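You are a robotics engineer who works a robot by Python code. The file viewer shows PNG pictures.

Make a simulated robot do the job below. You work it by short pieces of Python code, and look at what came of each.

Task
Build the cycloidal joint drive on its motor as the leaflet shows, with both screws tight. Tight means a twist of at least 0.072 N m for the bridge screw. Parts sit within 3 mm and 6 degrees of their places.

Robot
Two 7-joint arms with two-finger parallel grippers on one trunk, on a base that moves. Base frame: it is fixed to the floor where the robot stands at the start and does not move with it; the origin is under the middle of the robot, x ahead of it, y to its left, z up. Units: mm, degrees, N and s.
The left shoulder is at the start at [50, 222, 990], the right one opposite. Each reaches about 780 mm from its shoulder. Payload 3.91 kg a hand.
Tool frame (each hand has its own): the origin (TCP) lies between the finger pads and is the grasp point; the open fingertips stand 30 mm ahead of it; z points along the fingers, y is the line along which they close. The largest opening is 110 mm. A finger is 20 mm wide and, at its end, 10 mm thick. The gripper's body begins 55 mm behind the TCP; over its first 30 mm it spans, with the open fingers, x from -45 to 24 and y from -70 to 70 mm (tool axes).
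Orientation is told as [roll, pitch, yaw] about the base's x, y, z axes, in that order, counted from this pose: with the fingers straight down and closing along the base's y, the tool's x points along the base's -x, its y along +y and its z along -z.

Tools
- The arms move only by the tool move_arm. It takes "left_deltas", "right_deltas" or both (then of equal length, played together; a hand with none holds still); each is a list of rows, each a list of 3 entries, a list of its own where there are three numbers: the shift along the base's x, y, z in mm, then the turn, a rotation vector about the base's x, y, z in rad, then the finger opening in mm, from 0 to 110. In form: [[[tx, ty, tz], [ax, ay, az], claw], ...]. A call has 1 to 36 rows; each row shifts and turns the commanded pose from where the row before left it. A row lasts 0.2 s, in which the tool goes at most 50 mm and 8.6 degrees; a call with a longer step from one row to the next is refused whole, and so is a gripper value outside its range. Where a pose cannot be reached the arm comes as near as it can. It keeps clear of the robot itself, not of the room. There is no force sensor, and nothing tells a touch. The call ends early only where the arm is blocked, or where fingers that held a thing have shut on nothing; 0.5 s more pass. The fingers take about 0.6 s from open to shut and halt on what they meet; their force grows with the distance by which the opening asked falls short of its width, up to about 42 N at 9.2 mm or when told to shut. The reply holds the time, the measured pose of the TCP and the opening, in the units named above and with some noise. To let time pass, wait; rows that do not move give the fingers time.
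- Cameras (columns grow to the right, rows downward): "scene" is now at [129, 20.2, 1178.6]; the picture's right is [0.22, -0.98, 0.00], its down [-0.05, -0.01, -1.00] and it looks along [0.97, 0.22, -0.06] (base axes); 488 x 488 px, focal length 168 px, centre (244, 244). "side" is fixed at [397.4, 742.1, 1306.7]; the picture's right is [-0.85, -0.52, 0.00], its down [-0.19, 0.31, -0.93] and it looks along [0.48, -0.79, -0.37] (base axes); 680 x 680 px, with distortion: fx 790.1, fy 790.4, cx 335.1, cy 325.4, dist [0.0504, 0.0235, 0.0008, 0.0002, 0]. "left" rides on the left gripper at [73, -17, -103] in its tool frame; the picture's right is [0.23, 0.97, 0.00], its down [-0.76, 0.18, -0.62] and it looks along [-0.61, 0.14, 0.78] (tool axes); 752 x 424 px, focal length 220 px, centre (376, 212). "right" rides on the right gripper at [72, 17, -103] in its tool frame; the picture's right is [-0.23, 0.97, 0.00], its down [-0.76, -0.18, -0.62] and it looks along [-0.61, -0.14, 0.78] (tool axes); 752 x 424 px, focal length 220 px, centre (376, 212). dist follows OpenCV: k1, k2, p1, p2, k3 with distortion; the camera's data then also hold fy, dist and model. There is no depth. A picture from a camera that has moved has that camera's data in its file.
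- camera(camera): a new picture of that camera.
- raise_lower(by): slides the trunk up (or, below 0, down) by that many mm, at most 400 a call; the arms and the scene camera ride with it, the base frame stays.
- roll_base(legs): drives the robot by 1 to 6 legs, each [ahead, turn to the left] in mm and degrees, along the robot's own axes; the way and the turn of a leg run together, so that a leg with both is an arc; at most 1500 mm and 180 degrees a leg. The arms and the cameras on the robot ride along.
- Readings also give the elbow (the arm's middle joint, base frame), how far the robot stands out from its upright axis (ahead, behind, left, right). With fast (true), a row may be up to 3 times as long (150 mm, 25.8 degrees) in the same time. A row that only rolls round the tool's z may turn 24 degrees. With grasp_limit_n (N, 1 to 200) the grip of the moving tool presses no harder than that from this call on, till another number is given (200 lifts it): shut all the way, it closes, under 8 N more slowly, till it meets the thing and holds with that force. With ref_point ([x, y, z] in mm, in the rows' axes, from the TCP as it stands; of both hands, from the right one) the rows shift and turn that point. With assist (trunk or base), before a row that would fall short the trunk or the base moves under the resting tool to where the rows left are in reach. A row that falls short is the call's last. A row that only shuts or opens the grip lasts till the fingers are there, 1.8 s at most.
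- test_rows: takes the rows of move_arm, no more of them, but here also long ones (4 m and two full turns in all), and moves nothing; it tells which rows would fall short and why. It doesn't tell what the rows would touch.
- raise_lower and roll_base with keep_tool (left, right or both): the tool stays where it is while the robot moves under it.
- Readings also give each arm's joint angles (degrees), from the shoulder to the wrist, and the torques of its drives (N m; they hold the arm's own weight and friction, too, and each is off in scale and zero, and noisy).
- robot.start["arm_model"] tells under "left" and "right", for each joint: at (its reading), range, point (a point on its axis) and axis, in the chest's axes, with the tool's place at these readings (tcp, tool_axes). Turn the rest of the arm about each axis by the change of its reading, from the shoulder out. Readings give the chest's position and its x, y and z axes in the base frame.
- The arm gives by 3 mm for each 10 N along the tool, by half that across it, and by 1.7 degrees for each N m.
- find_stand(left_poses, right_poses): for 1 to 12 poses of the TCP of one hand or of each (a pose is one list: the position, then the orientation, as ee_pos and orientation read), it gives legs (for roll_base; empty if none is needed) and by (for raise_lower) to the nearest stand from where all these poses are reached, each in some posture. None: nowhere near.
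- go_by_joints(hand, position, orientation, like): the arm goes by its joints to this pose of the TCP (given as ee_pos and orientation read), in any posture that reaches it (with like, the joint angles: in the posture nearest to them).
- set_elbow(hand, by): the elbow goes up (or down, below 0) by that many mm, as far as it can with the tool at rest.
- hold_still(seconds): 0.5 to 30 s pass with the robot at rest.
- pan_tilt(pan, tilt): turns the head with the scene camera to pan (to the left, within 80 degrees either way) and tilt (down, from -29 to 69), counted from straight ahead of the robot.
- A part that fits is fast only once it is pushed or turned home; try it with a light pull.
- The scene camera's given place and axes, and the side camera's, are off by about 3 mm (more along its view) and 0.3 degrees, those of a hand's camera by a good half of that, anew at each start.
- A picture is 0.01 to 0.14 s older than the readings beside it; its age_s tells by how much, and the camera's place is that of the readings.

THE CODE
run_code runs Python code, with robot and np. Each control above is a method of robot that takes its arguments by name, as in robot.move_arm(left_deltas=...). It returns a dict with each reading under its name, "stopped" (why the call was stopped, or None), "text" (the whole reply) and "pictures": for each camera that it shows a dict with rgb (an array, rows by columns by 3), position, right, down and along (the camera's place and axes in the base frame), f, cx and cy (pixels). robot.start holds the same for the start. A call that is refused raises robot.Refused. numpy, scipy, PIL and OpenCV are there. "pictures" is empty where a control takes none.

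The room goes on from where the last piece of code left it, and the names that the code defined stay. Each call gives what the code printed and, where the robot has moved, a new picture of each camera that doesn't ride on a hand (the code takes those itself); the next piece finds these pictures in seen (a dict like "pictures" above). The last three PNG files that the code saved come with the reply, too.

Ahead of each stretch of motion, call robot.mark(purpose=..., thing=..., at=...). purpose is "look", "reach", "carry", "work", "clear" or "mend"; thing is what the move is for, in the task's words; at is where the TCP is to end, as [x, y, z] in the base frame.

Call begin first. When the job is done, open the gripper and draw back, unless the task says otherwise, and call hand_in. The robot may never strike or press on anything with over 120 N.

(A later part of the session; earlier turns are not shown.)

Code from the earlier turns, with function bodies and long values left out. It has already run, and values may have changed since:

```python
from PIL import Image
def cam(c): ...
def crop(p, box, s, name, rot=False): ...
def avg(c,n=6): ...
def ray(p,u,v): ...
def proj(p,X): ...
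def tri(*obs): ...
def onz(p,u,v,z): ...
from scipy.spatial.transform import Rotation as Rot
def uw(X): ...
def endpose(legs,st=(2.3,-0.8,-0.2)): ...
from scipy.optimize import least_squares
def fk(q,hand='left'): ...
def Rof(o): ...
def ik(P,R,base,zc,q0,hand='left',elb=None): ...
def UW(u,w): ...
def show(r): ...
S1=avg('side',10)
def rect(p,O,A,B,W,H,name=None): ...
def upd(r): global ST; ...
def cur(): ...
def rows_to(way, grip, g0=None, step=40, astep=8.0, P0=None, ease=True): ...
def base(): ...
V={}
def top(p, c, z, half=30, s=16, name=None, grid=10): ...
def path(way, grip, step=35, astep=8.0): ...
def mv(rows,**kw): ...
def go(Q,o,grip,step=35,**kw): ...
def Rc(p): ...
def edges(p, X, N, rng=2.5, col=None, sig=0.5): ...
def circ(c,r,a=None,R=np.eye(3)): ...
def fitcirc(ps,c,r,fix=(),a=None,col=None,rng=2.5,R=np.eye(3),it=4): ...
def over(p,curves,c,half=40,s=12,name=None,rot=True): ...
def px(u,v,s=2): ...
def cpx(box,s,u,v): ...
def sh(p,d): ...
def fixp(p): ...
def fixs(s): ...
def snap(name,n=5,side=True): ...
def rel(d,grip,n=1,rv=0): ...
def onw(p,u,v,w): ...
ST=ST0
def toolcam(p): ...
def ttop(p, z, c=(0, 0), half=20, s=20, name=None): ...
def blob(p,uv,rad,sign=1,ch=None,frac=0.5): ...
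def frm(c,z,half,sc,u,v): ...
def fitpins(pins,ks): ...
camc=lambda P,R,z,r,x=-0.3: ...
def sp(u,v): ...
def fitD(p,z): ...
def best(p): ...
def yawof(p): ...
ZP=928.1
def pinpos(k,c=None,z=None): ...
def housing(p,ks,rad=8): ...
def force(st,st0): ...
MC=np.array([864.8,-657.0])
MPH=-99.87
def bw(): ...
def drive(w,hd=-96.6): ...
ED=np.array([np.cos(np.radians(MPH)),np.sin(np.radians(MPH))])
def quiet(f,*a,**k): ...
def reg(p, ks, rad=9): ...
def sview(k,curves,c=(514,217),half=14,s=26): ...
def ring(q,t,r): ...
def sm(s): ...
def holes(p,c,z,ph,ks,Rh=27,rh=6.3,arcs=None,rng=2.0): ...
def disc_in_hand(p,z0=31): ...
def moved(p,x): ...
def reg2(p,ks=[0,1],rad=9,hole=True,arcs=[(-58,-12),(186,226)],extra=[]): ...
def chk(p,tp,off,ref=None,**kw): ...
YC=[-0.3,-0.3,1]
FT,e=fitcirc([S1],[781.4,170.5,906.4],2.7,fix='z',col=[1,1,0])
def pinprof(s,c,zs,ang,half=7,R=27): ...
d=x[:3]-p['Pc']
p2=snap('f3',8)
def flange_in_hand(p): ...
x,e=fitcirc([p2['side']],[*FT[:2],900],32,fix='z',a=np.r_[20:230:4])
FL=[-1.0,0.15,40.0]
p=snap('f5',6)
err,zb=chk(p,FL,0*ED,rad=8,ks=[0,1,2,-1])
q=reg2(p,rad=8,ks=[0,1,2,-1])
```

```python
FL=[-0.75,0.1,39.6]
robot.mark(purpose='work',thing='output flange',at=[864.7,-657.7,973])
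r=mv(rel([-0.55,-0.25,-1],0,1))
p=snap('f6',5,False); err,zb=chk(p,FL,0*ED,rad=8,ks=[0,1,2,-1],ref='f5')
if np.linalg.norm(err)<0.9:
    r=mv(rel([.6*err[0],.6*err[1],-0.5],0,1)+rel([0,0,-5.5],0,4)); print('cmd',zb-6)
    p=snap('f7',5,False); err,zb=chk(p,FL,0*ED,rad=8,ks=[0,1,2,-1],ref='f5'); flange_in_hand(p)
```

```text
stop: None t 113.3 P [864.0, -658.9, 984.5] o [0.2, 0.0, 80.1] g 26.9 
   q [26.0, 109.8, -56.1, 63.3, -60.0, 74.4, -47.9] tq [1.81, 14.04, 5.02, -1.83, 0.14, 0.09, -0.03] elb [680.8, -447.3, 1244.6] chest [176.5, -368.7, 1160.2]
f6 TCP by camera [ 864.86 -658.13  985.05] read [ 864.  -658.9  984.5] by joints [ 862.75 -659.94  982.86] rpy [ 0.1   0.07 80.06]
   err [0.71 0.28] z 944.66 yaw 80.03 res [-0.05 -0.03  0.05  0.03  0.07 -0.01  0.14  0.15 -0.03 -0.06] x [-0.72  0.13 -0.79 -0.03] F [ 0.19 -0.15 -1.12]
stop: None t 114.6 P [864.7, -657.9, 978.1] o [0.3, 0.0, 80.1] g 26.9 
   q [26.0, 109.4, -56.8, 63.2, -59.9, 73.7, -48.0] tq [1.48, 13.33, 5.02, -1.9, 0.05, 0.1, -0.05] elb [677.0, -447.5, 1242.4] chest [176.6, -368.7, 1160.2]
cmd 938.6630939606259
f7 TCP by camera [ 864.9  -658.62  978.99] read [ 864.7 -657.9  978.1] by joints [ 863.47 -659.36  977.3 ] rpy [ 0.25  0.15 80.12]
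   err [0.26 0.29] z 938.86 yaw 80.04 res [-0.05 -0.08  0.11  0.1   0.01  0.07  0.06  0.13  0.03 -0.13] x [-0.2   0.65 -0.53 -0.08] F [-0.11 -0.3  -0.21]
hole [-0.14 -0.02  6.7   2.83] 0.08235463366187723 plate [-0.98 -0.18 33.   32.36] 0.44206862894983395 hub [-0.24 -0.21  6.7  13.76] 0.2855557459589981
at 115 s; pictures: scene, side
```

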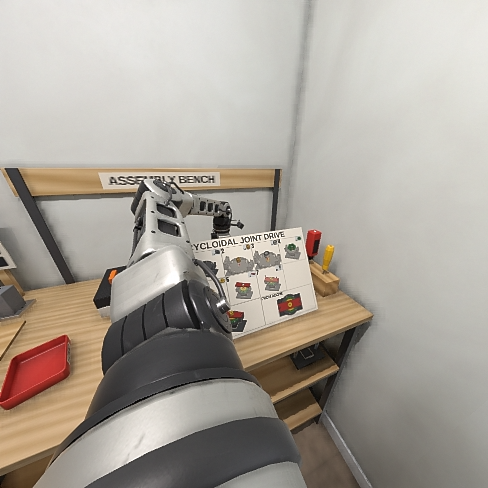

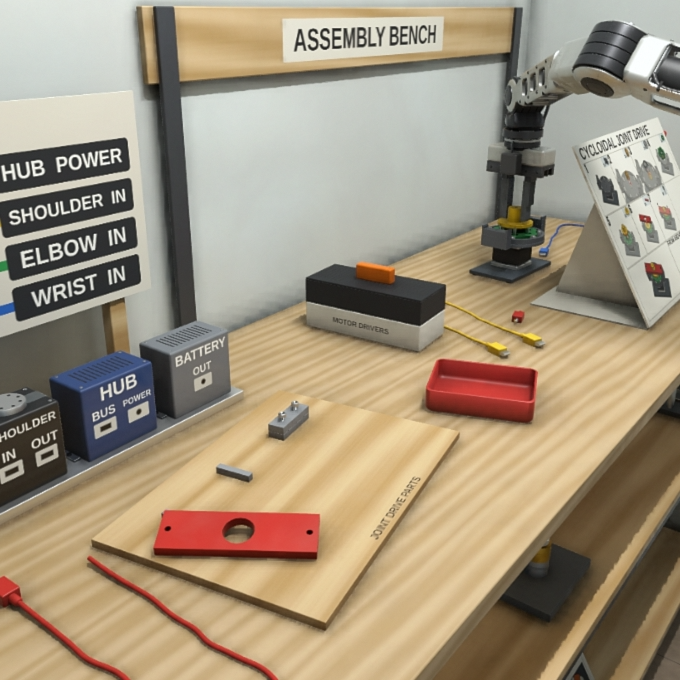

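```python
r=mv(rel([0.1,0.1,-4.7],0,2)+rel([0,0,-7],0,3))
p=snap('f8',5); err,zb=chk(p,FL,0*ED,rad=9,ks=[0,1,2,-1],ref='f5'); flange_in_hand(p)
over(sm(p['side']),[],(514,222),25,20,'c.png',rot=False);
RC=[-1,1,0.5]
Image.fromarray(np.hstack([top(S1,[785,278],872,95,4),top(V['a1'],[785,278],872,95,4)])).save('a.png')
crop(S1,(140,490,340,580),7,'b.png')
```

```text
stop: None t 115.8 P [863.9, -656.5, 973.3] o [-0.2, 0.0, 80.1] g 26.9 
   q [26.1, 109.0, -57.8, 63.2, -59.8, 72.5, -48.1] tq [-0.7, 8.76, 2.93, -0.98, -0.07, -0.01, -0.06] elb [677.8, -450.3, 1236.9] chest [175.7, -367.6, 1162.5]
f8 TCP by camera [ 865.2  -658.02  972.88] read [ 863.9 -656.5  973.3] by joints [ 864.18 -657.8   973.96] rpy [-0.13  0.15 80.11]
   err [-0.21 -0.5 ] z 933.35 yaw 80.01 res [ 0.05 -0.08  0.08  0.13  0.15  0.15  0.18  0.12  0.03 -0.18] x [-0.29  0.88  0.07 -0.1 ] F [-1.09 -0.21  9.96]
hole [-0.14 -0.    6.7   2.84] 0.08178898027223999 plate [-1.02 -0.19 33.   32.36] 0.44378996069826826 hub [-0.15 -0.15  6.7  13.88] 0.3014221992754237
at 116 s; pictures: scene, side, c.png, a.png, b.png
```

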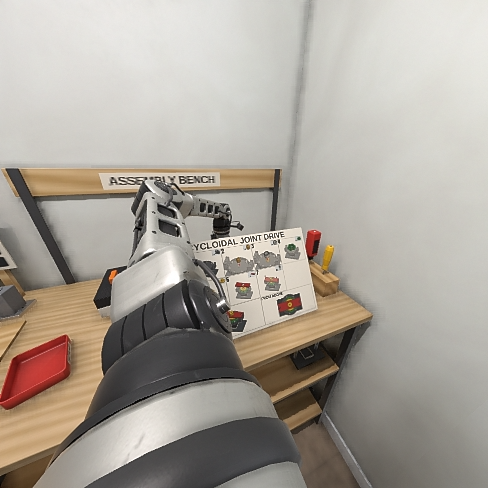

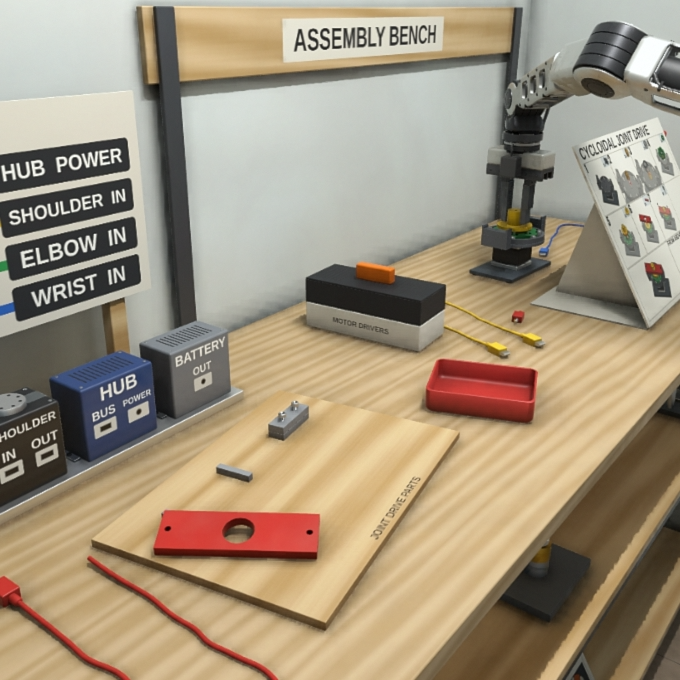

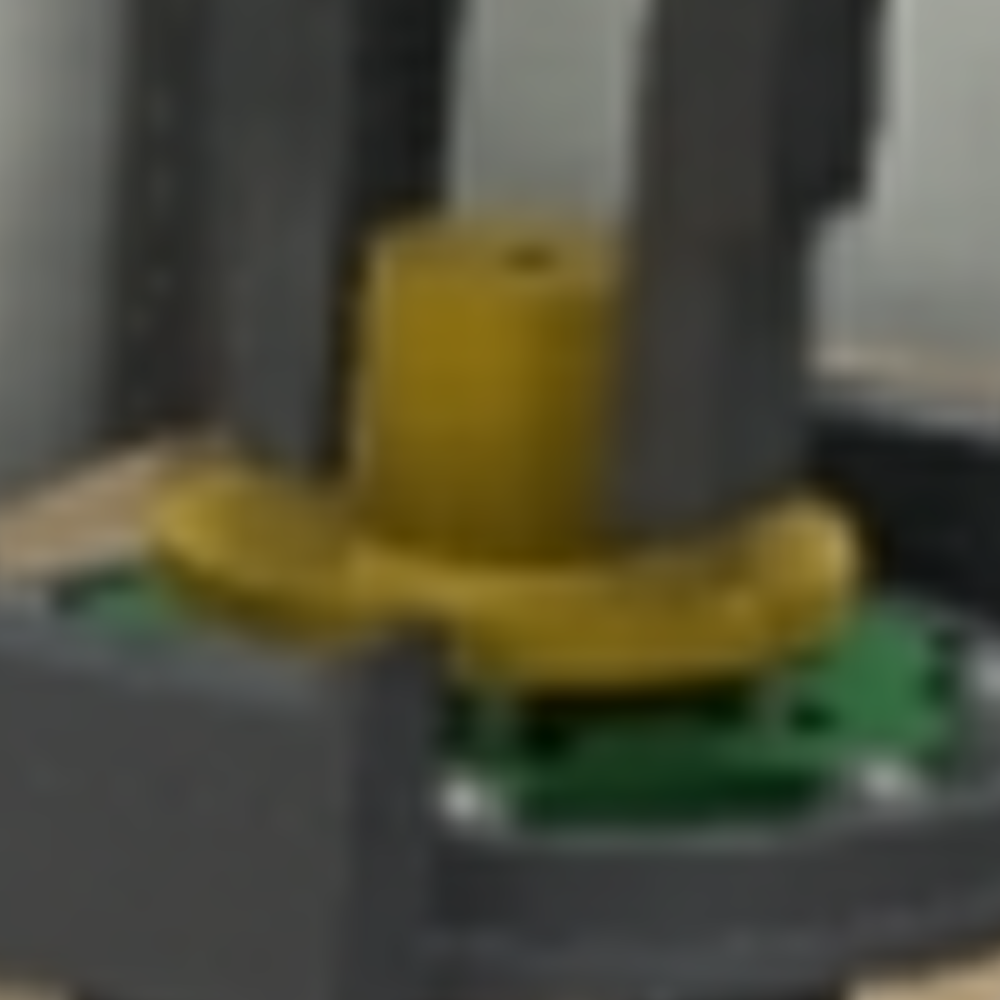

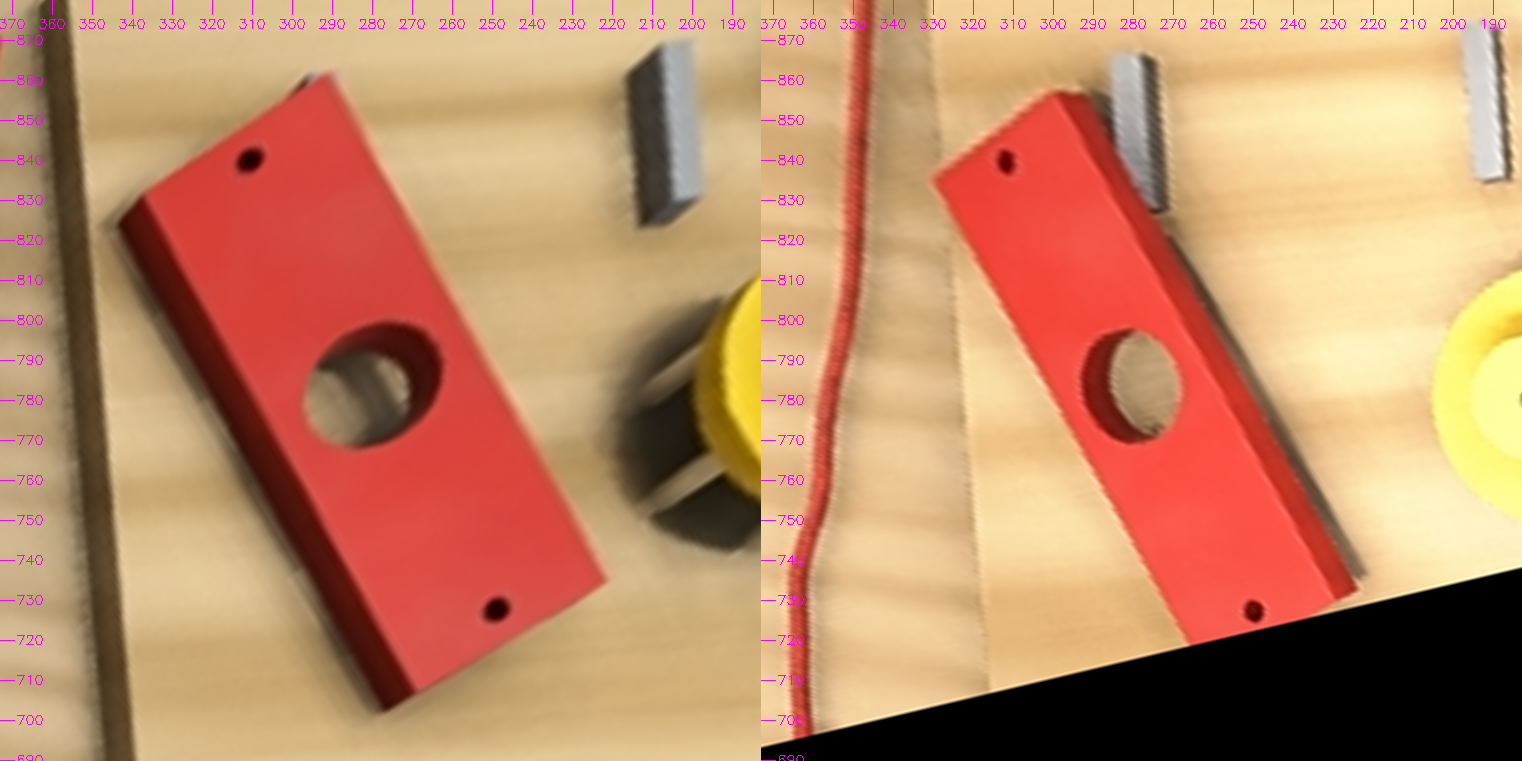

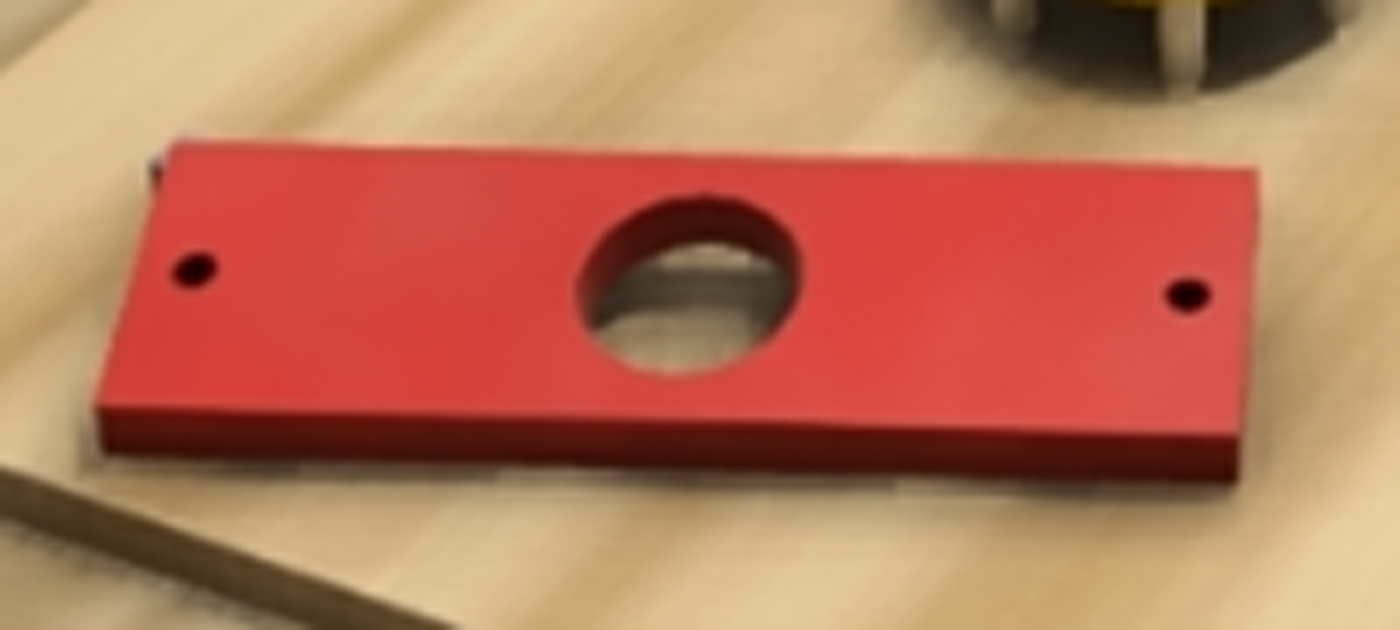

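```python
robot.mark(purpose='clear',thing='output flange',at=[864,-658,1025])
r=mv(rel([0,0,5],0,1)+rel([0,0,0],40)+rel([0,0,26],48,2)+rel([0,0,28],56,1))
p=snap('f9',6); q=reg2(p,ks=[0,1,2,-1],rad=7); print(q['res'])
print('flange hole',fitcirc([q],[*MC,966],2.85,fix='z',col=[1,1,0],rng=3))
top(q,[864,-650],941.7,90,5,'a.png')
def A_(u,v): return np.array([785+95-v/4,278+95-(u-761)/4,872])
def S_(u,v): return 140+u/7-.5,490+v/7-.5
for nm,h,s_ in [('far right',(1057,90),(175,142)),('far left',(932,180),(96,405)),('near right',(1335,597),(1259,170)),('hole far',(1006,161),(194,270)),('hole near',(1253,610),(1187,295))]:
    print(nm,tri((V['a1'],*proj(V['a1'],A_(*h))[0]),(S1,*S_(*s_))))
```

```text
stop: None t 117.5 P [864.5, -657.5, 1026.5] o [-0.2, 0.0, 80.1] g 56.3 
   q [24.9, 112.7, -51.2, 62.6, -60.2, 79.4, -48.0] tq [1.15, 13.43, 5.17, -1.76, 0.05, 0.21, -0.02] elb [676.5, -444.2, 1258.5] chest [176.9, -367.8, 1162.1]
f9 TCP by camera [ 863.61 -657.1  1025.81] read [ 864.5 -657.5 1026.5] by joints [ 863.77 -657.99 1025.33] rpy [-0.19  0.19 80.01]
[-0.07 -0.02 -0.05 -0.02 -0.06 -0.11 -0.14  0.13 -0.02 -0.11]
flange hole (array([ 864.81, -656.59,  966.  ,    2.82]), np.float64(0.07413133145412391))
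far right (array([856.51, 295.86, 876.79]), [array([0. , 0.1]), array([0.2, 0. ])])
far left (array([835.63, 333.45, 867.99]), [array([0., 0.]), array([ 0., -0.])])
near right (array([731.24, 227.17, 876.67]), [array([ 0.1, -0.6]), array([-0.5, -0.1])])
hole far (array([839.56, 311.22, 872.72]), [array([ 0., -0.]), array([-0. , -0.1])])
hole near (array([727.49, 249.62, 872.62]), [array([ 0. , -0.2]), array([-0.1, -0.1])])
at 117 s; pictures: scene, side, a.png
```

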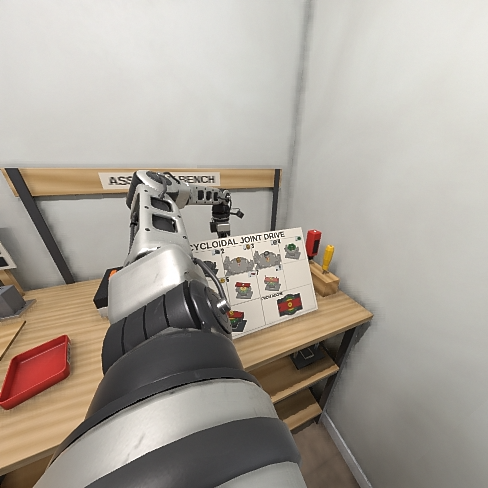

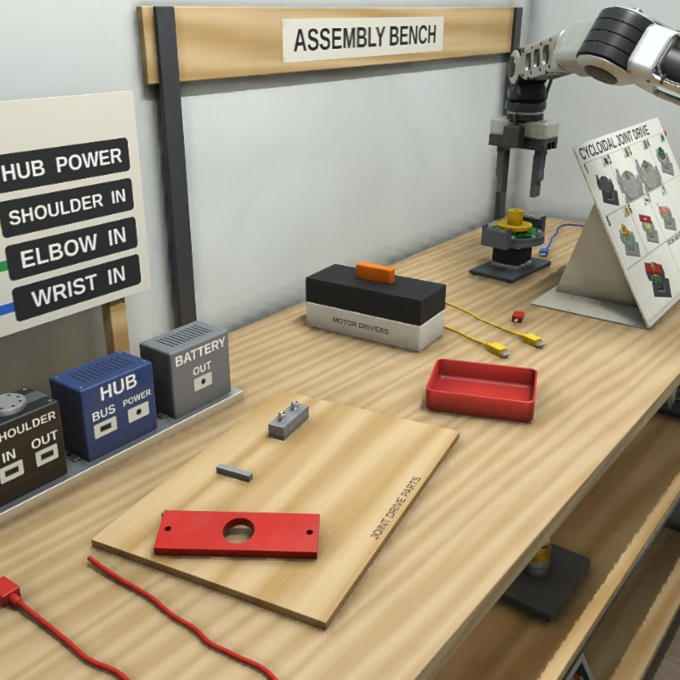

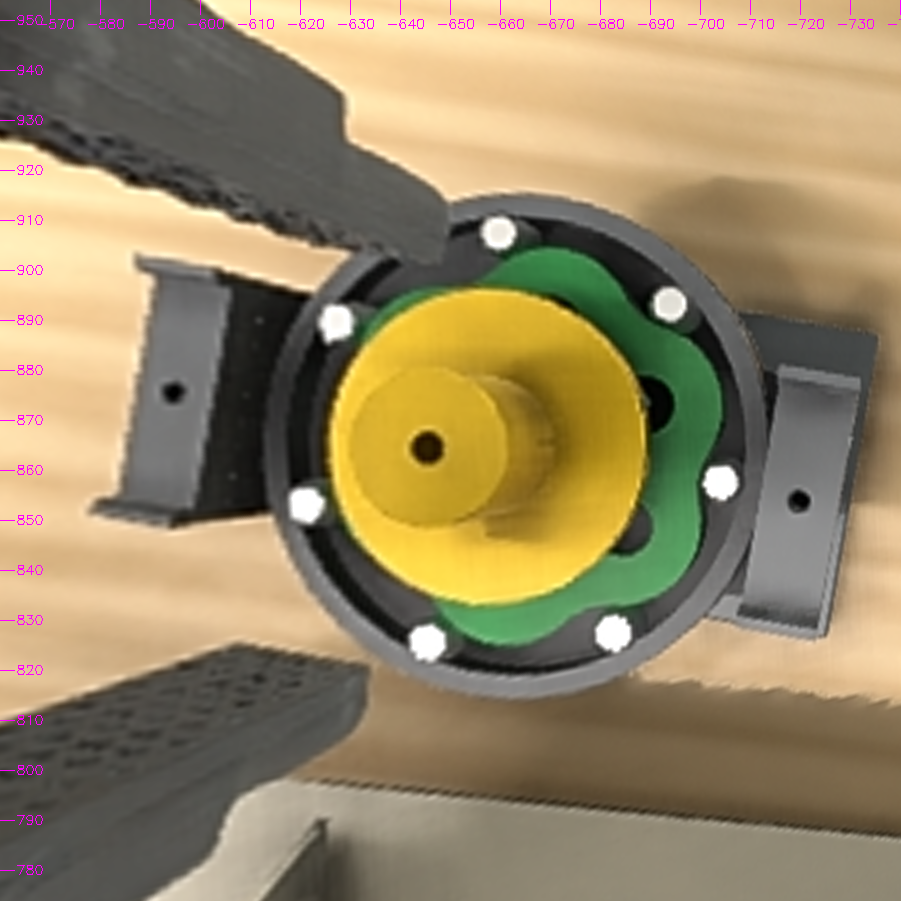

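```python
for w in [500,620,740]:
    r=robot.find_stand(left_poses=[[*UW(960,w),950,0,0,80]])
    if r['legs'] is None: print(w,None); continue
    e=endpose(r['legs'],ST['robot x, y, heading']); print(w,e,uw(e),r['by'])
BO=[-11.6,0,28.8]; BRm=Rof(BO); BC=np.array([783.5,280.7,872.6]); BN=-BRm[:,2]
for wb in [420,470,520]:
    print(wb,*ik(BC+25*BN,BRm,[*UW(221,wb),-96.6],1161,np.array([30,135,-86,120,-67,36,-60.])))
```

```text
500 [265.4  375.33 -81.6 ] [221.21 402.96] 0.0
620 [282.64 524.34 -81.6 ] [221.47 552.96] 0.0
740 [299.88 673.34 -81.6 ] [221.73 702.96] 0.0
420 [  38.28  143.22 -106.81  128.35  -81.64   16.44  -79.96] 0.00019337083251868973 [ 691.07  439.02 1335.56]
470 [ 32.57 137.54 -96.29 128.67 -89.69  18.05 -62.6 ] 0.00033747196912476405 [ 714.94  454.06 1333.56]
520 [ 31.86 131.9  -86.67 127.07 -93.37  24.97 -52.1 ] 0.00038460601497034426 [ 737.83  484.88 1317.81]
at 117 s; pictures: scene, side
```

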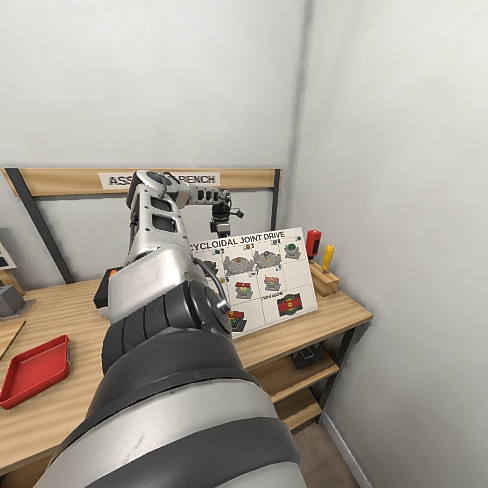

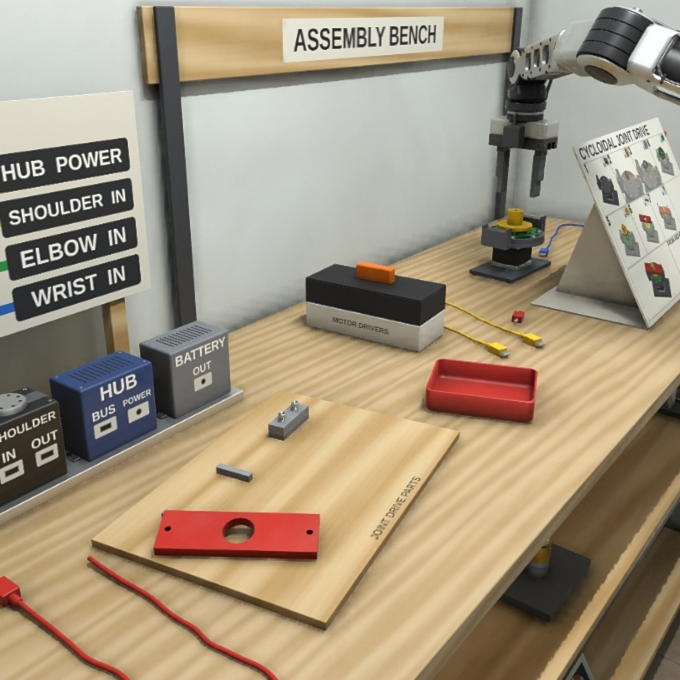

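```python
robot.mark(purpose='reach',thing='bridge',at=(BC+25*BN).round(1).tolist())
drive(505)
rows=path([(BC+80*BN+[8,-6,0],BRm),(BC+42*BN,BRm)],58); t=robot.test_rows(left_deltas=rows)['text']; print(t)
def bridge_curves(c,R,seg=None):
    # c: centre of the top face; R: columns long axis, cross axis, normal
    out=[]
    X,N=circ(c,BR_[0],np.arange(0,360,6),R); out.append((X,-N))
    for sx in (1,-1):
        X,N=circ(c+sx*64*R[:,0],BR_[1],np.arange(0,360,20),R); out.append((X,-N))
    return out
BR_=[14.5,2.8]
def fit_bridge(ps,c,R,use=(0,1,2),rng=3.0,lock=False):
    x=np.zeros(6); col=[-1,1,1]
    cv=lambda y:[bridge_curves(c+y[:3],R@Rot.from_rotvec(np.radians(y[3:])).as_matrix())[i] for i in use]
    for it in range(4):
        obs=[[edges(p,X,-N,rng if it<2 else 1.3,[1,-.6,-.3]) for X,N in cv(x)] for p in ps]
        f=lambda y:np.concatenate([((proj(p,X)-e)*n).sum(1)*(w>4) for p,ob in zip(ps,obs) for (X,N),(e,n,w) in zip(cv(y),ob)]+[y[3:5]*(30 if lock else 0.01)])
        o=least_squares(f,x,loss='soft_l1',f_scale=0.2); x=o.x
    print('bridge',c+x[:3],'turn',x[3:],'rms',np.sqrt(np.mean(o.fun**2)))
    return c+x[:3],R@Rot.from_rotvec(np.radians(x[3:])).as_matrix()
if t.startswith('every'):
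    r=mv(rows)
    p=snap('g1')
    ttop(p,42,half=85,s=6,name='a.png'); over(p['side'],[],(240,510),100,5,'b.png',rot=False);
    fit_bridge([toolcam(p)],np.array([0,0,42.]),np.eye(3),rng=4)
    fit_bridge([S1,V['a1']],BC,BRm)
```

```text
drive None [278.3, 474.3, -96.9] [222.82 502.76] TCP [962.8, 178.8, 1025.7] [-0.1, 0.1, 79.8] g 56.3 elb [776.1, 393.9, 1256.1]
every row is in reach
stop: None t 124.3 P [778.4, 290.1, 914.2] o [-11.6, -0.2, 28.9] g 56.3 
   q [42.7, 138.1, -92.4, 129.7, -91.1, 31.1, -59.8] tq [-3.47, 7.04, 4.44, 0.21, -0.11, 0.01, 0.0] elb [718.8, 513.5, 1312.5] chest [277.1, 475.1, 1161.6]
g1 TCP by camera [778.72 290.53 914.77] read [778.4 290.1 914.2] by joints [778.29 289.86 914.2 ] rpy [-11.64  -0.11  28.7 ]
bridge [ 0.64 -1.42 42.52] turn [ 1.67 -0.1  -0.13] rms 0.20536425581563775
bridge [783.39 280.43 872.44] turn [ 1.24 -0.04 -0.06] rms 0.32741218717220316
at 124 s; pictures: scene, side, a.png, b.png
```

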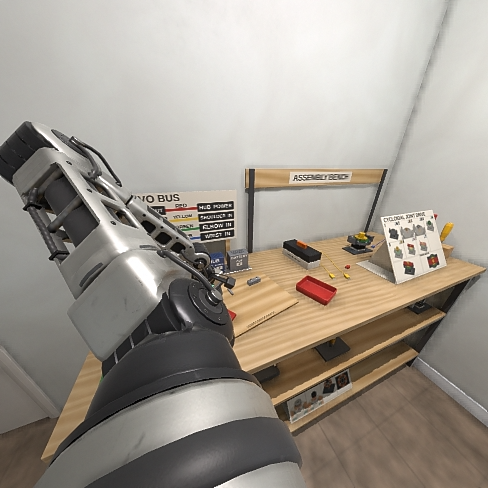

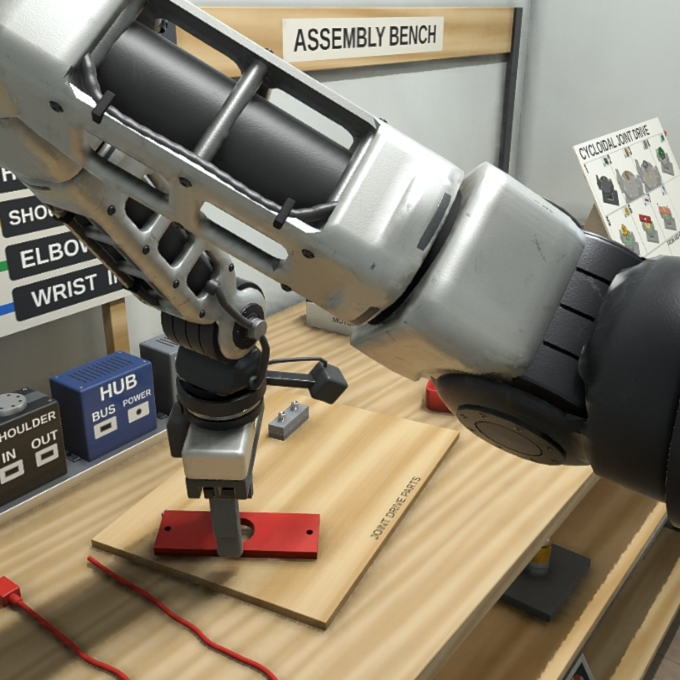

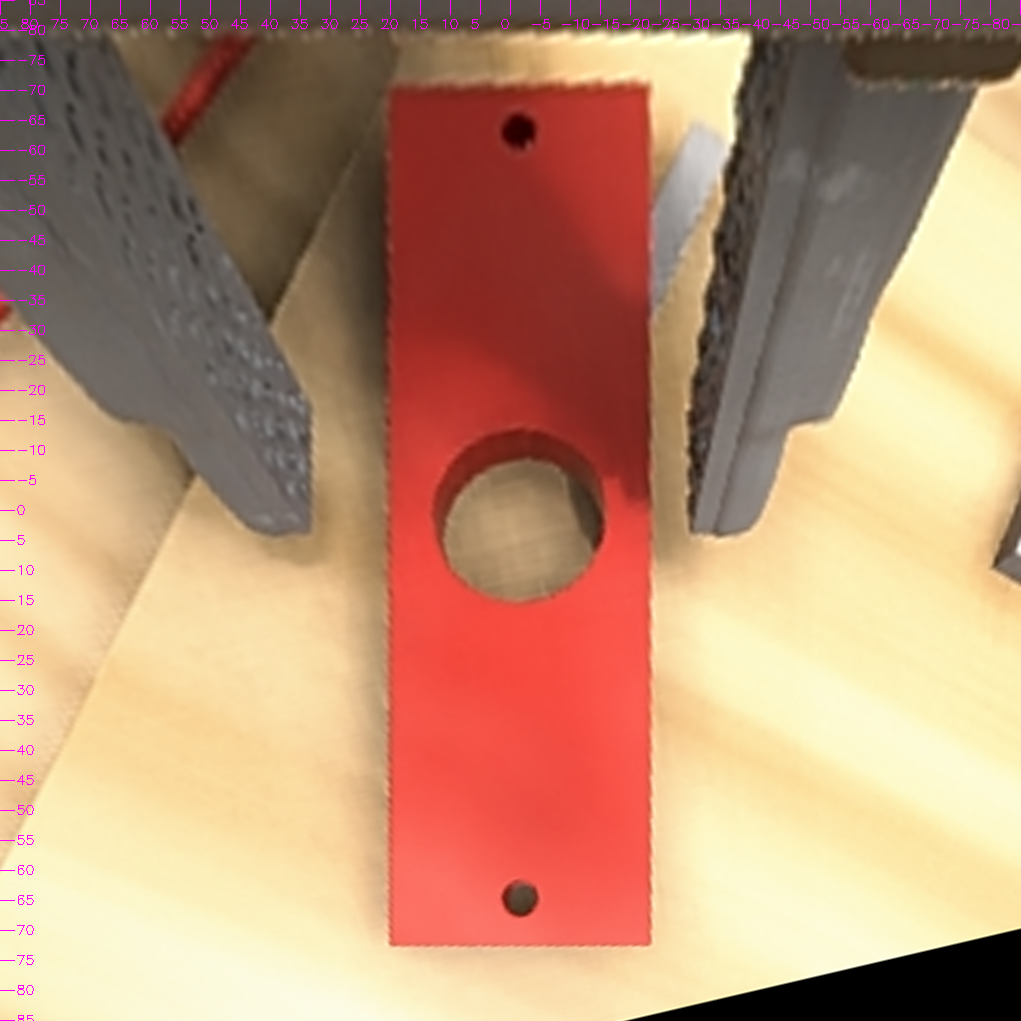

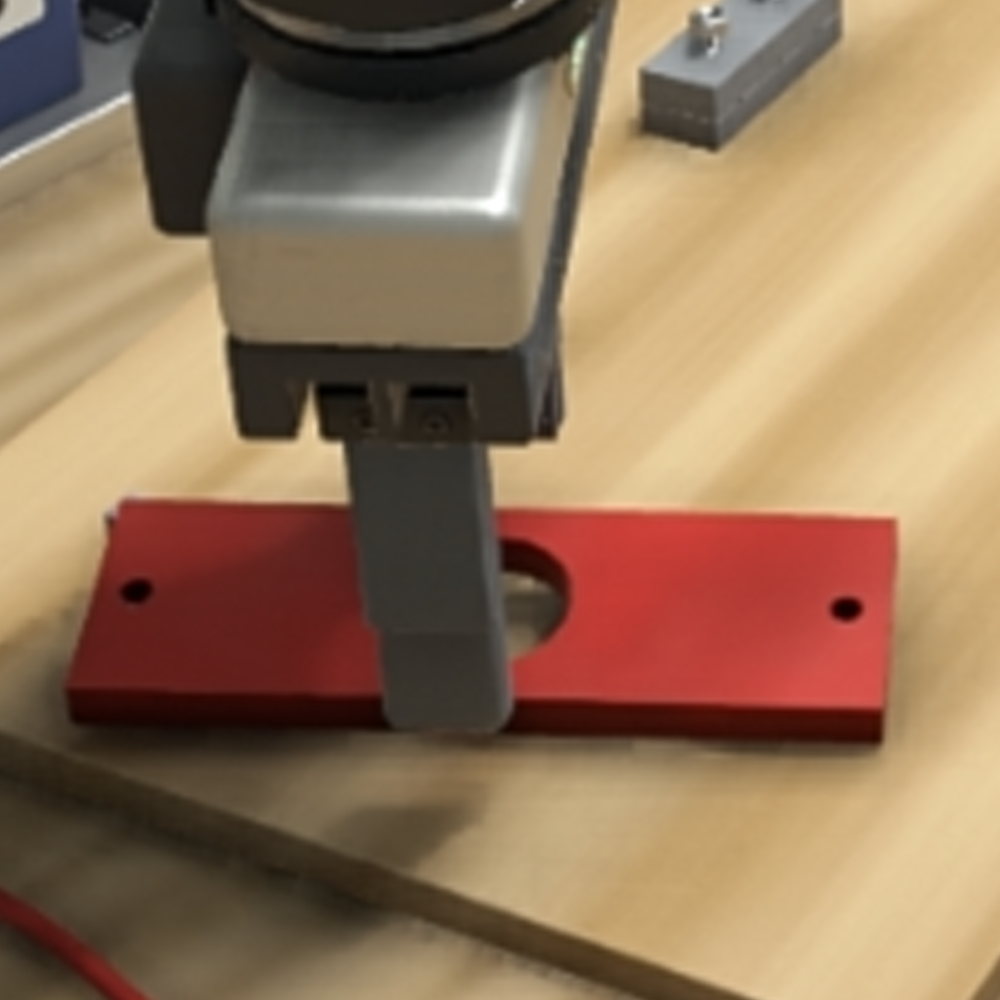

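```python
Rt=p['Rt']
r=mv(rel(Rt@[0.6,-1.4,7],50,1)+rel(Rt@[0,0,10.9],50,2)+rel([0,0,0],50)+rel([0,0,0],0),grasp_limit_n=22)
p=snap('g2',5,False)
robot.mark(purpose='carry',thing='bridge',at=[864.8,-657,975])
r=mv(rel(-Rt@[0,0,20],0,2))
p2=snap('g3',5)
for q in (p,p2): fit_bridge([toolcam(q)],np.array([0,0,24.5]),np.eye(3),rng=3)
Image.fromarray(np.hstack([ttop(p,24.5,half=80,s=4.5),ttop(p2,24.5,half=80,s=4.5)])).save('a.png'); over(p2['side'],[],(240,500),100,5,'b.png',rot=False);
```

```text
stop: None t 126.0 P [780.9, 285.6, 896.7] o [-11.6, -0.2, 29.0] g 43.3 
   q [42.3, 134.4, -94.1, 128.0, -95.7, 29.5, -55.4] tq [-2.79, 6.85, 4.29, -0.03, -0.01, 0.03, -0.06] elb [730.1, 502.2, 1303.2] chest [277.1, 475.1, 1161.6]
g2 TCP by camera [781.08 286.02 896.98] read [780.9 285.6 896.7] by joints [780.88 285.54 896.81] rpy [-11.55  -0.04  28.79]
stop: None t 126.9 P [777.8, 288.4, 915.9] o [-11.6, -0.2, 28.9] g 43.3 
   q [42.1, 138.3, -91.6, 129.8, -90.4, 31.2, -60.0] tq [-2.29, 6.7, 4.26, -0.35, -0.04, -0.06, -0.03] elb [721.0, 512.5, 1313.0] chest [277.2, 475.1, 1161.6]
g3 TCP by camera [777.89 288.72 917.52] read [777.8 288.4 915.9] by joints [778.19 288.6  916.63] rpy [-11.56  -0.07  28.88]
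bridge [-0.28  0.2  24.07] turn [ 2.31  0.6  -0.06] rms 0.2122173539453329
bridge [-0.22  0.11 24.02] turn [ 2.47  0.94 -0.05] rms 0.24880496547106856
at 127 s; pictures: scene, side, a.png, b.png
```

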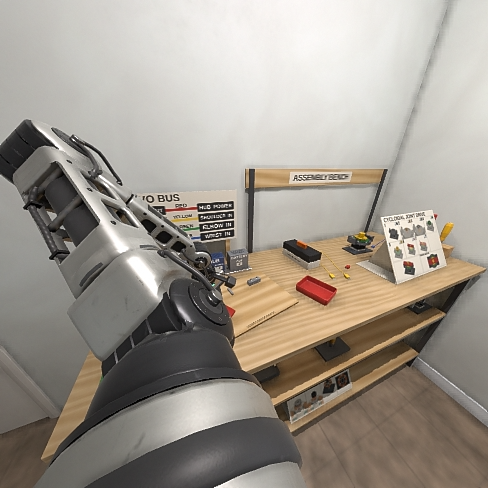

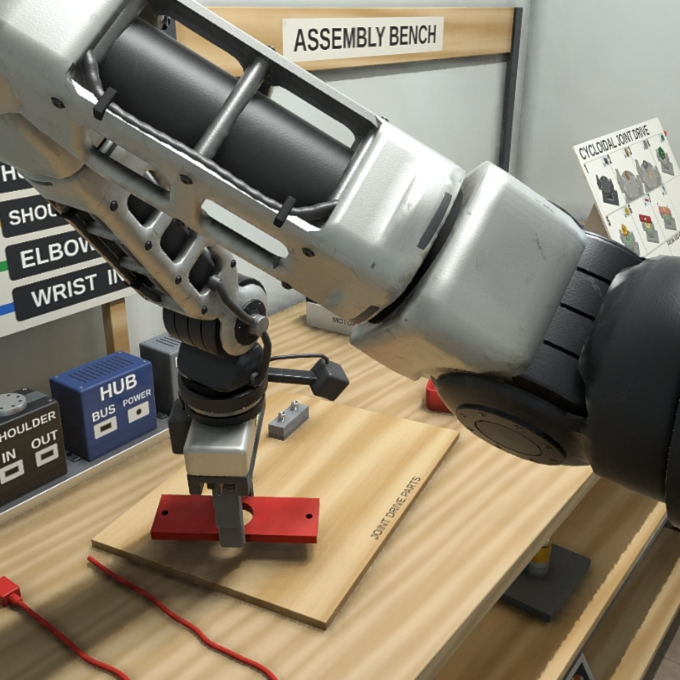

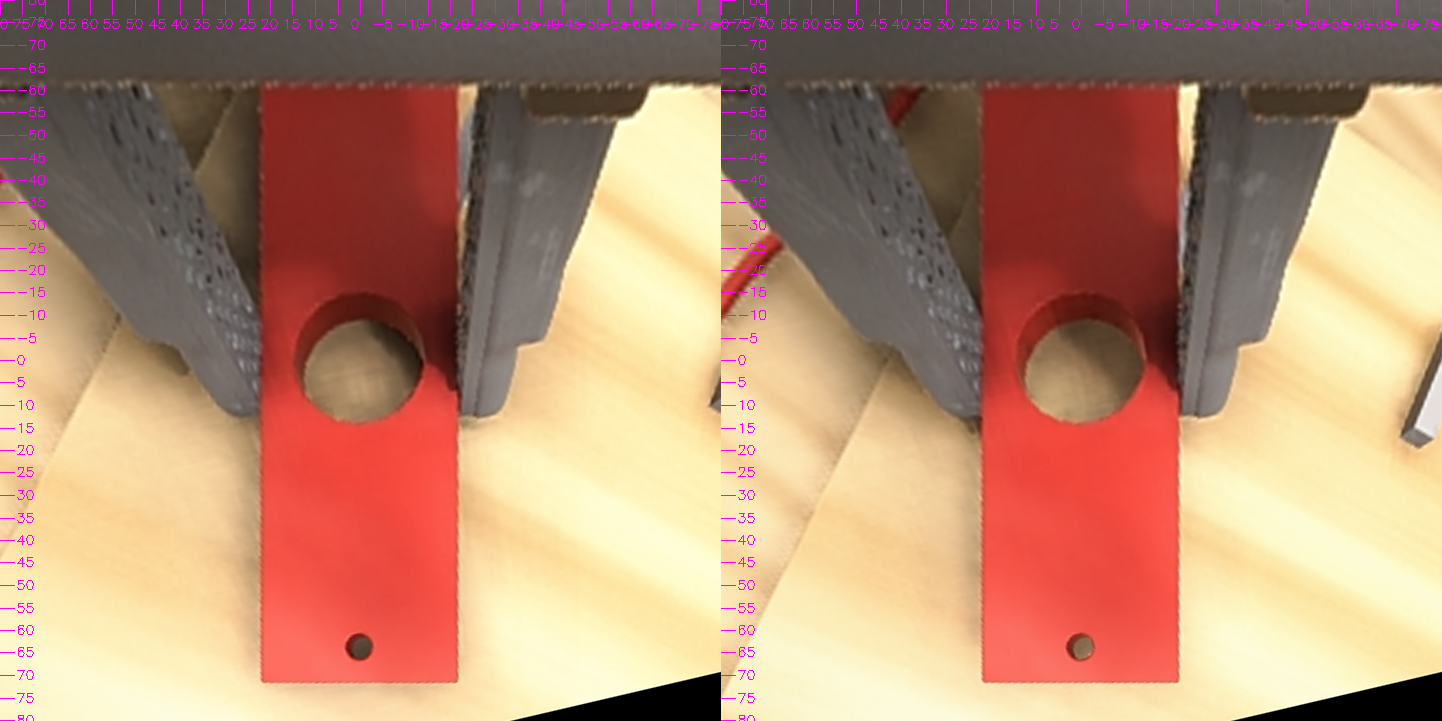

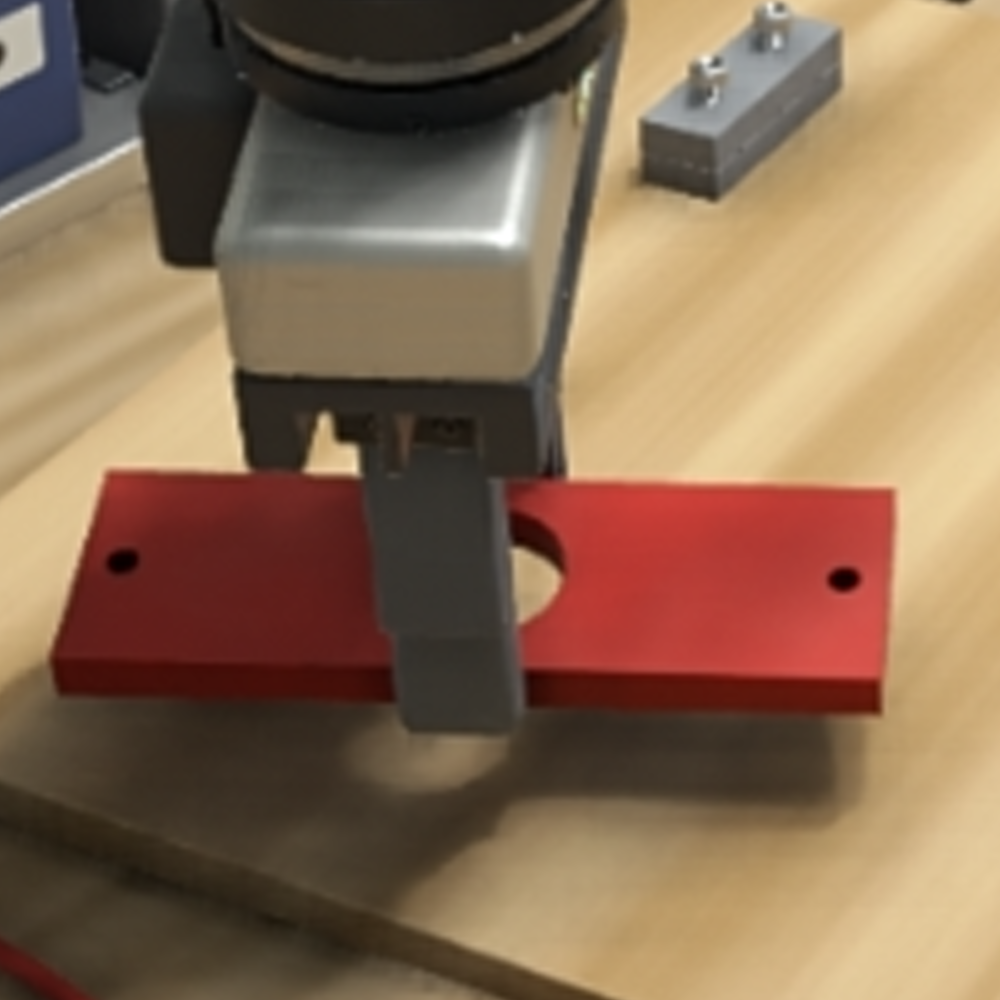

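```python
def bridge_curves(c,R):
    out=[]
    X,N=circ(c,BR_[0],np.arange(0,360,6),R); out.append((X,-N))
    for sx in (1,-1):
        X,N=circ(c+sx*64*R[:,0],BR_[1],np.arange(0,360,20),R); out.append((X,-N))
    def line(a,b,n,m=20): 
        t=np.linspace(0,1,m)[:,None]; return c+(np.array(a)*(1-t)+np.array(b)*t)@R.T,np.tile(R@np.array(n,float),(m,1))
    for sy in (1,-1): out.append(line([18,22*sy,0],[69,22*sy,0],[0,sy,0]))
    out.append(line([72,-19,0],[72,19,0],[1,0,0]))
    out.append(line([-55,22,0],[-20,22,0],[0,1,0]))
    return out
fit_bridge([toolcam(V['g1'])],np.array([0.6,-1.4,42.5]),np.eye(3),use=range(7),rng=2)
for q in (p,p2): fit_bridge([toolcam(q)],np.array([0,0,24.5]),np.eye(3),use=(0,1,3,4,5,6),rng=2)
r=go([*UW(937,bw()[1]-216),1026],80.1,0,step=22)
drive(-344)
p=snap('g4',6)
c,R=fit_bridge([toolcam(p)],np.array([0,0,24.5]),np.eye(3),use=(0,1,3,4,5,6),rng=2)
top(p,[864,-662],ZP,95,5,'b.png'); over(sm(p['side']),[],(514,205),50,10,'c.png',rot=False);
```

```text
bridge [ 0.59 -1.41 42.67] turn [ 1.65 -0.23 -0.07] rms 0.1857393725364094
bridge [-0.37  0.3  24.26] turn [ 1.99 -0.24  0.02] rms 0.1790577380307192
bridge [-0.35  0.3  24.34] turn [ 2.05  0.07 -0.03] rms 0.20299657382322983
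stop: None t 129.6 P [963.7, 180.0, 1027.1] o [-0.3, 0.1, 79.9] g 43.3 
   q [25.9, 112.2, -50.8, 62.0, -61.4, 80.1, -47.6] tq [1.45, 13.61, 5.02, -1.57, -0.05, 0.06, 0.01] elb [774.0, 395.2, 1254.7] chest [277.1, 475.2, 1161.6]
drive None [179.5, -355.8, -96.4] [ 218.62 -333.19] TCP [869.7, -648.3, 1025.8] [0.0, -0.1, 80.6] g 43.3 elb [677.5, -436.1, 1253.3]
g4 TCP by camera [ 869.91 -648.3  1025.6 ] read [ 869.7 -648.3 1025.8] by joints [ 869.36 -647.85 1026.06] rpy [ 0.09  0.09 80.66]
bridge [-0.41  0.21 23.95] turn [2.   0.16 0.08] rms 0.31396741557047025
at 134 s; pictures: scene, side, b.png, c.png
```

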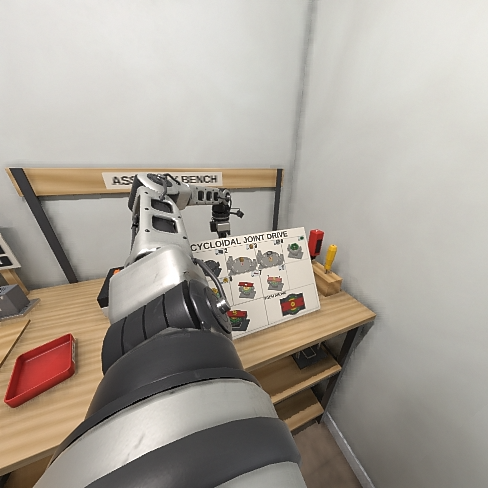

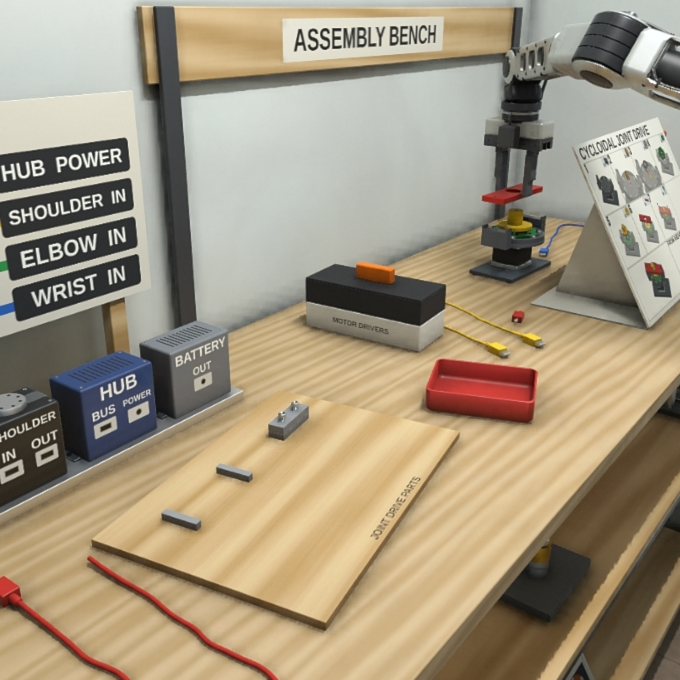

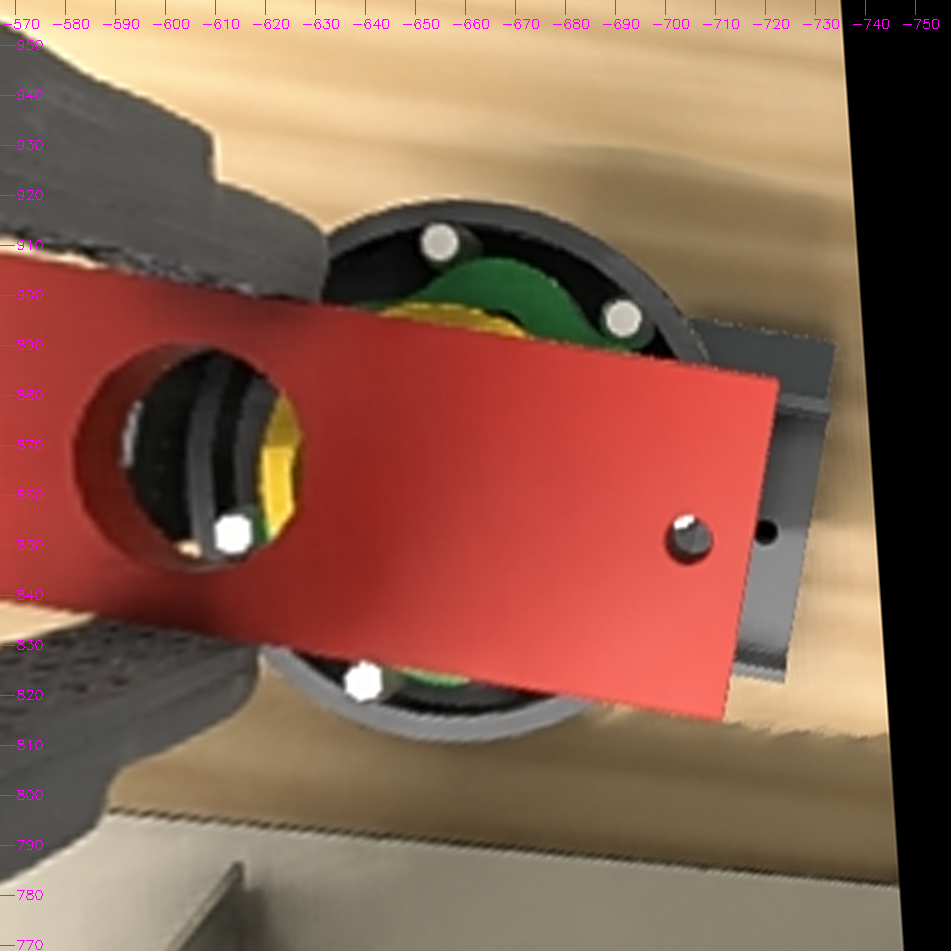

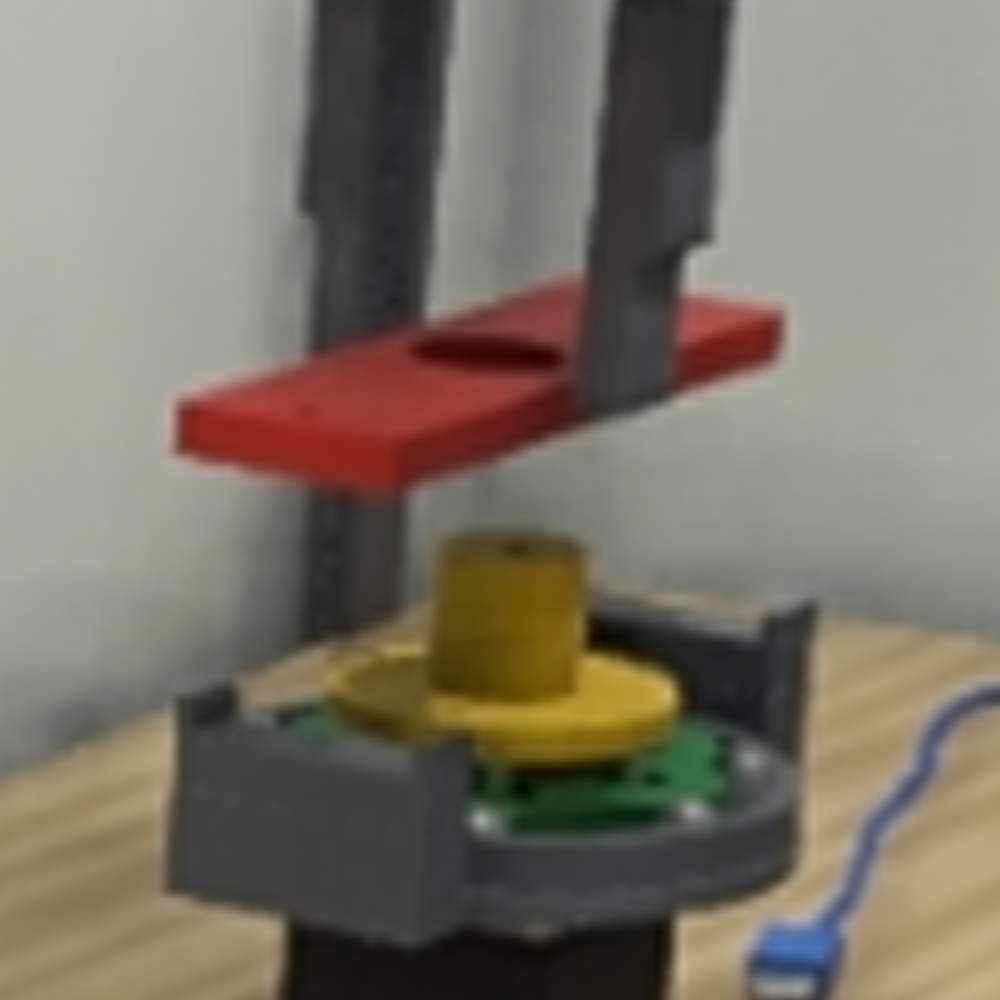

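```python
Rin=Rot.from_rotvec(np.radians([1.8,0,0])).as_matrix(); BRG=np.array([-0.37,0.28,24.3])+Rin@[0,0,9]
q=reg2(p,ks=[1,2,-3],rad=6,hole=False,arcs=[(-55,15),(165,195)]); print(q['res'],q['x'])
Rw=Rof([0,0,MPH+180])@Rin.T
rv=np.degrees(Rot.from_matrix(Rw@q['Rt'].T).as_rotvec()); d=np.array([*MC,969])-Rw@BRG-q['Pc']; print(d,rv)
r=mv(rel(d,0,3,rv))
p=snap('g5',6)
top(p,[864,-662],ZP,95,5,'b.png'); over(sm(p['side']),[],(514,210),50,10,'c.png',rot=False);
err,zb=chk(p,BRG,0*ED,ks=[1,2,-2],rad=7,hole=False,arcs=[(-55,0),(165,200)])
```

```text
[ 0.24 -0.62  0.36  0.09  1.1   0.21] [ 0.53  1.37 -1.84 -0.56]
[ -4.76 -10.56 -21.48] [0.39 1.67 0.02]
stop: None t 134.8 P [865.2, -657.1, 1004.6] o [1.9, -0.2, 80.6] g 43.3 
   q [23.9, 108.2, -48.6, 59.4, -62.1, 80.9, -47.5] tq [1.36, 13.69, 5.33, -1.67, -0.02, 0.23, -0.05] elb [682.9, -446.5, 1240.6] chest [179.7, -357.6, 1162.5]
g5 TCP by camera [ 865.77 -657.24 1005.22] read [ 865.2 -657.1 1004.6] by joints [ 865.   -656.88 1005.46] rpy [ 1.88 -0.16 80.63]
   err [-0.   -0.79] z 969.60 yaw 80.19 res [ 0.1  -0.2   0.27  0.28  0.77  0.33] x [ 0.02  0.41 -2.34 -0.44] F None
at 135 s; pictures: scene, side, b.png, c.png
```

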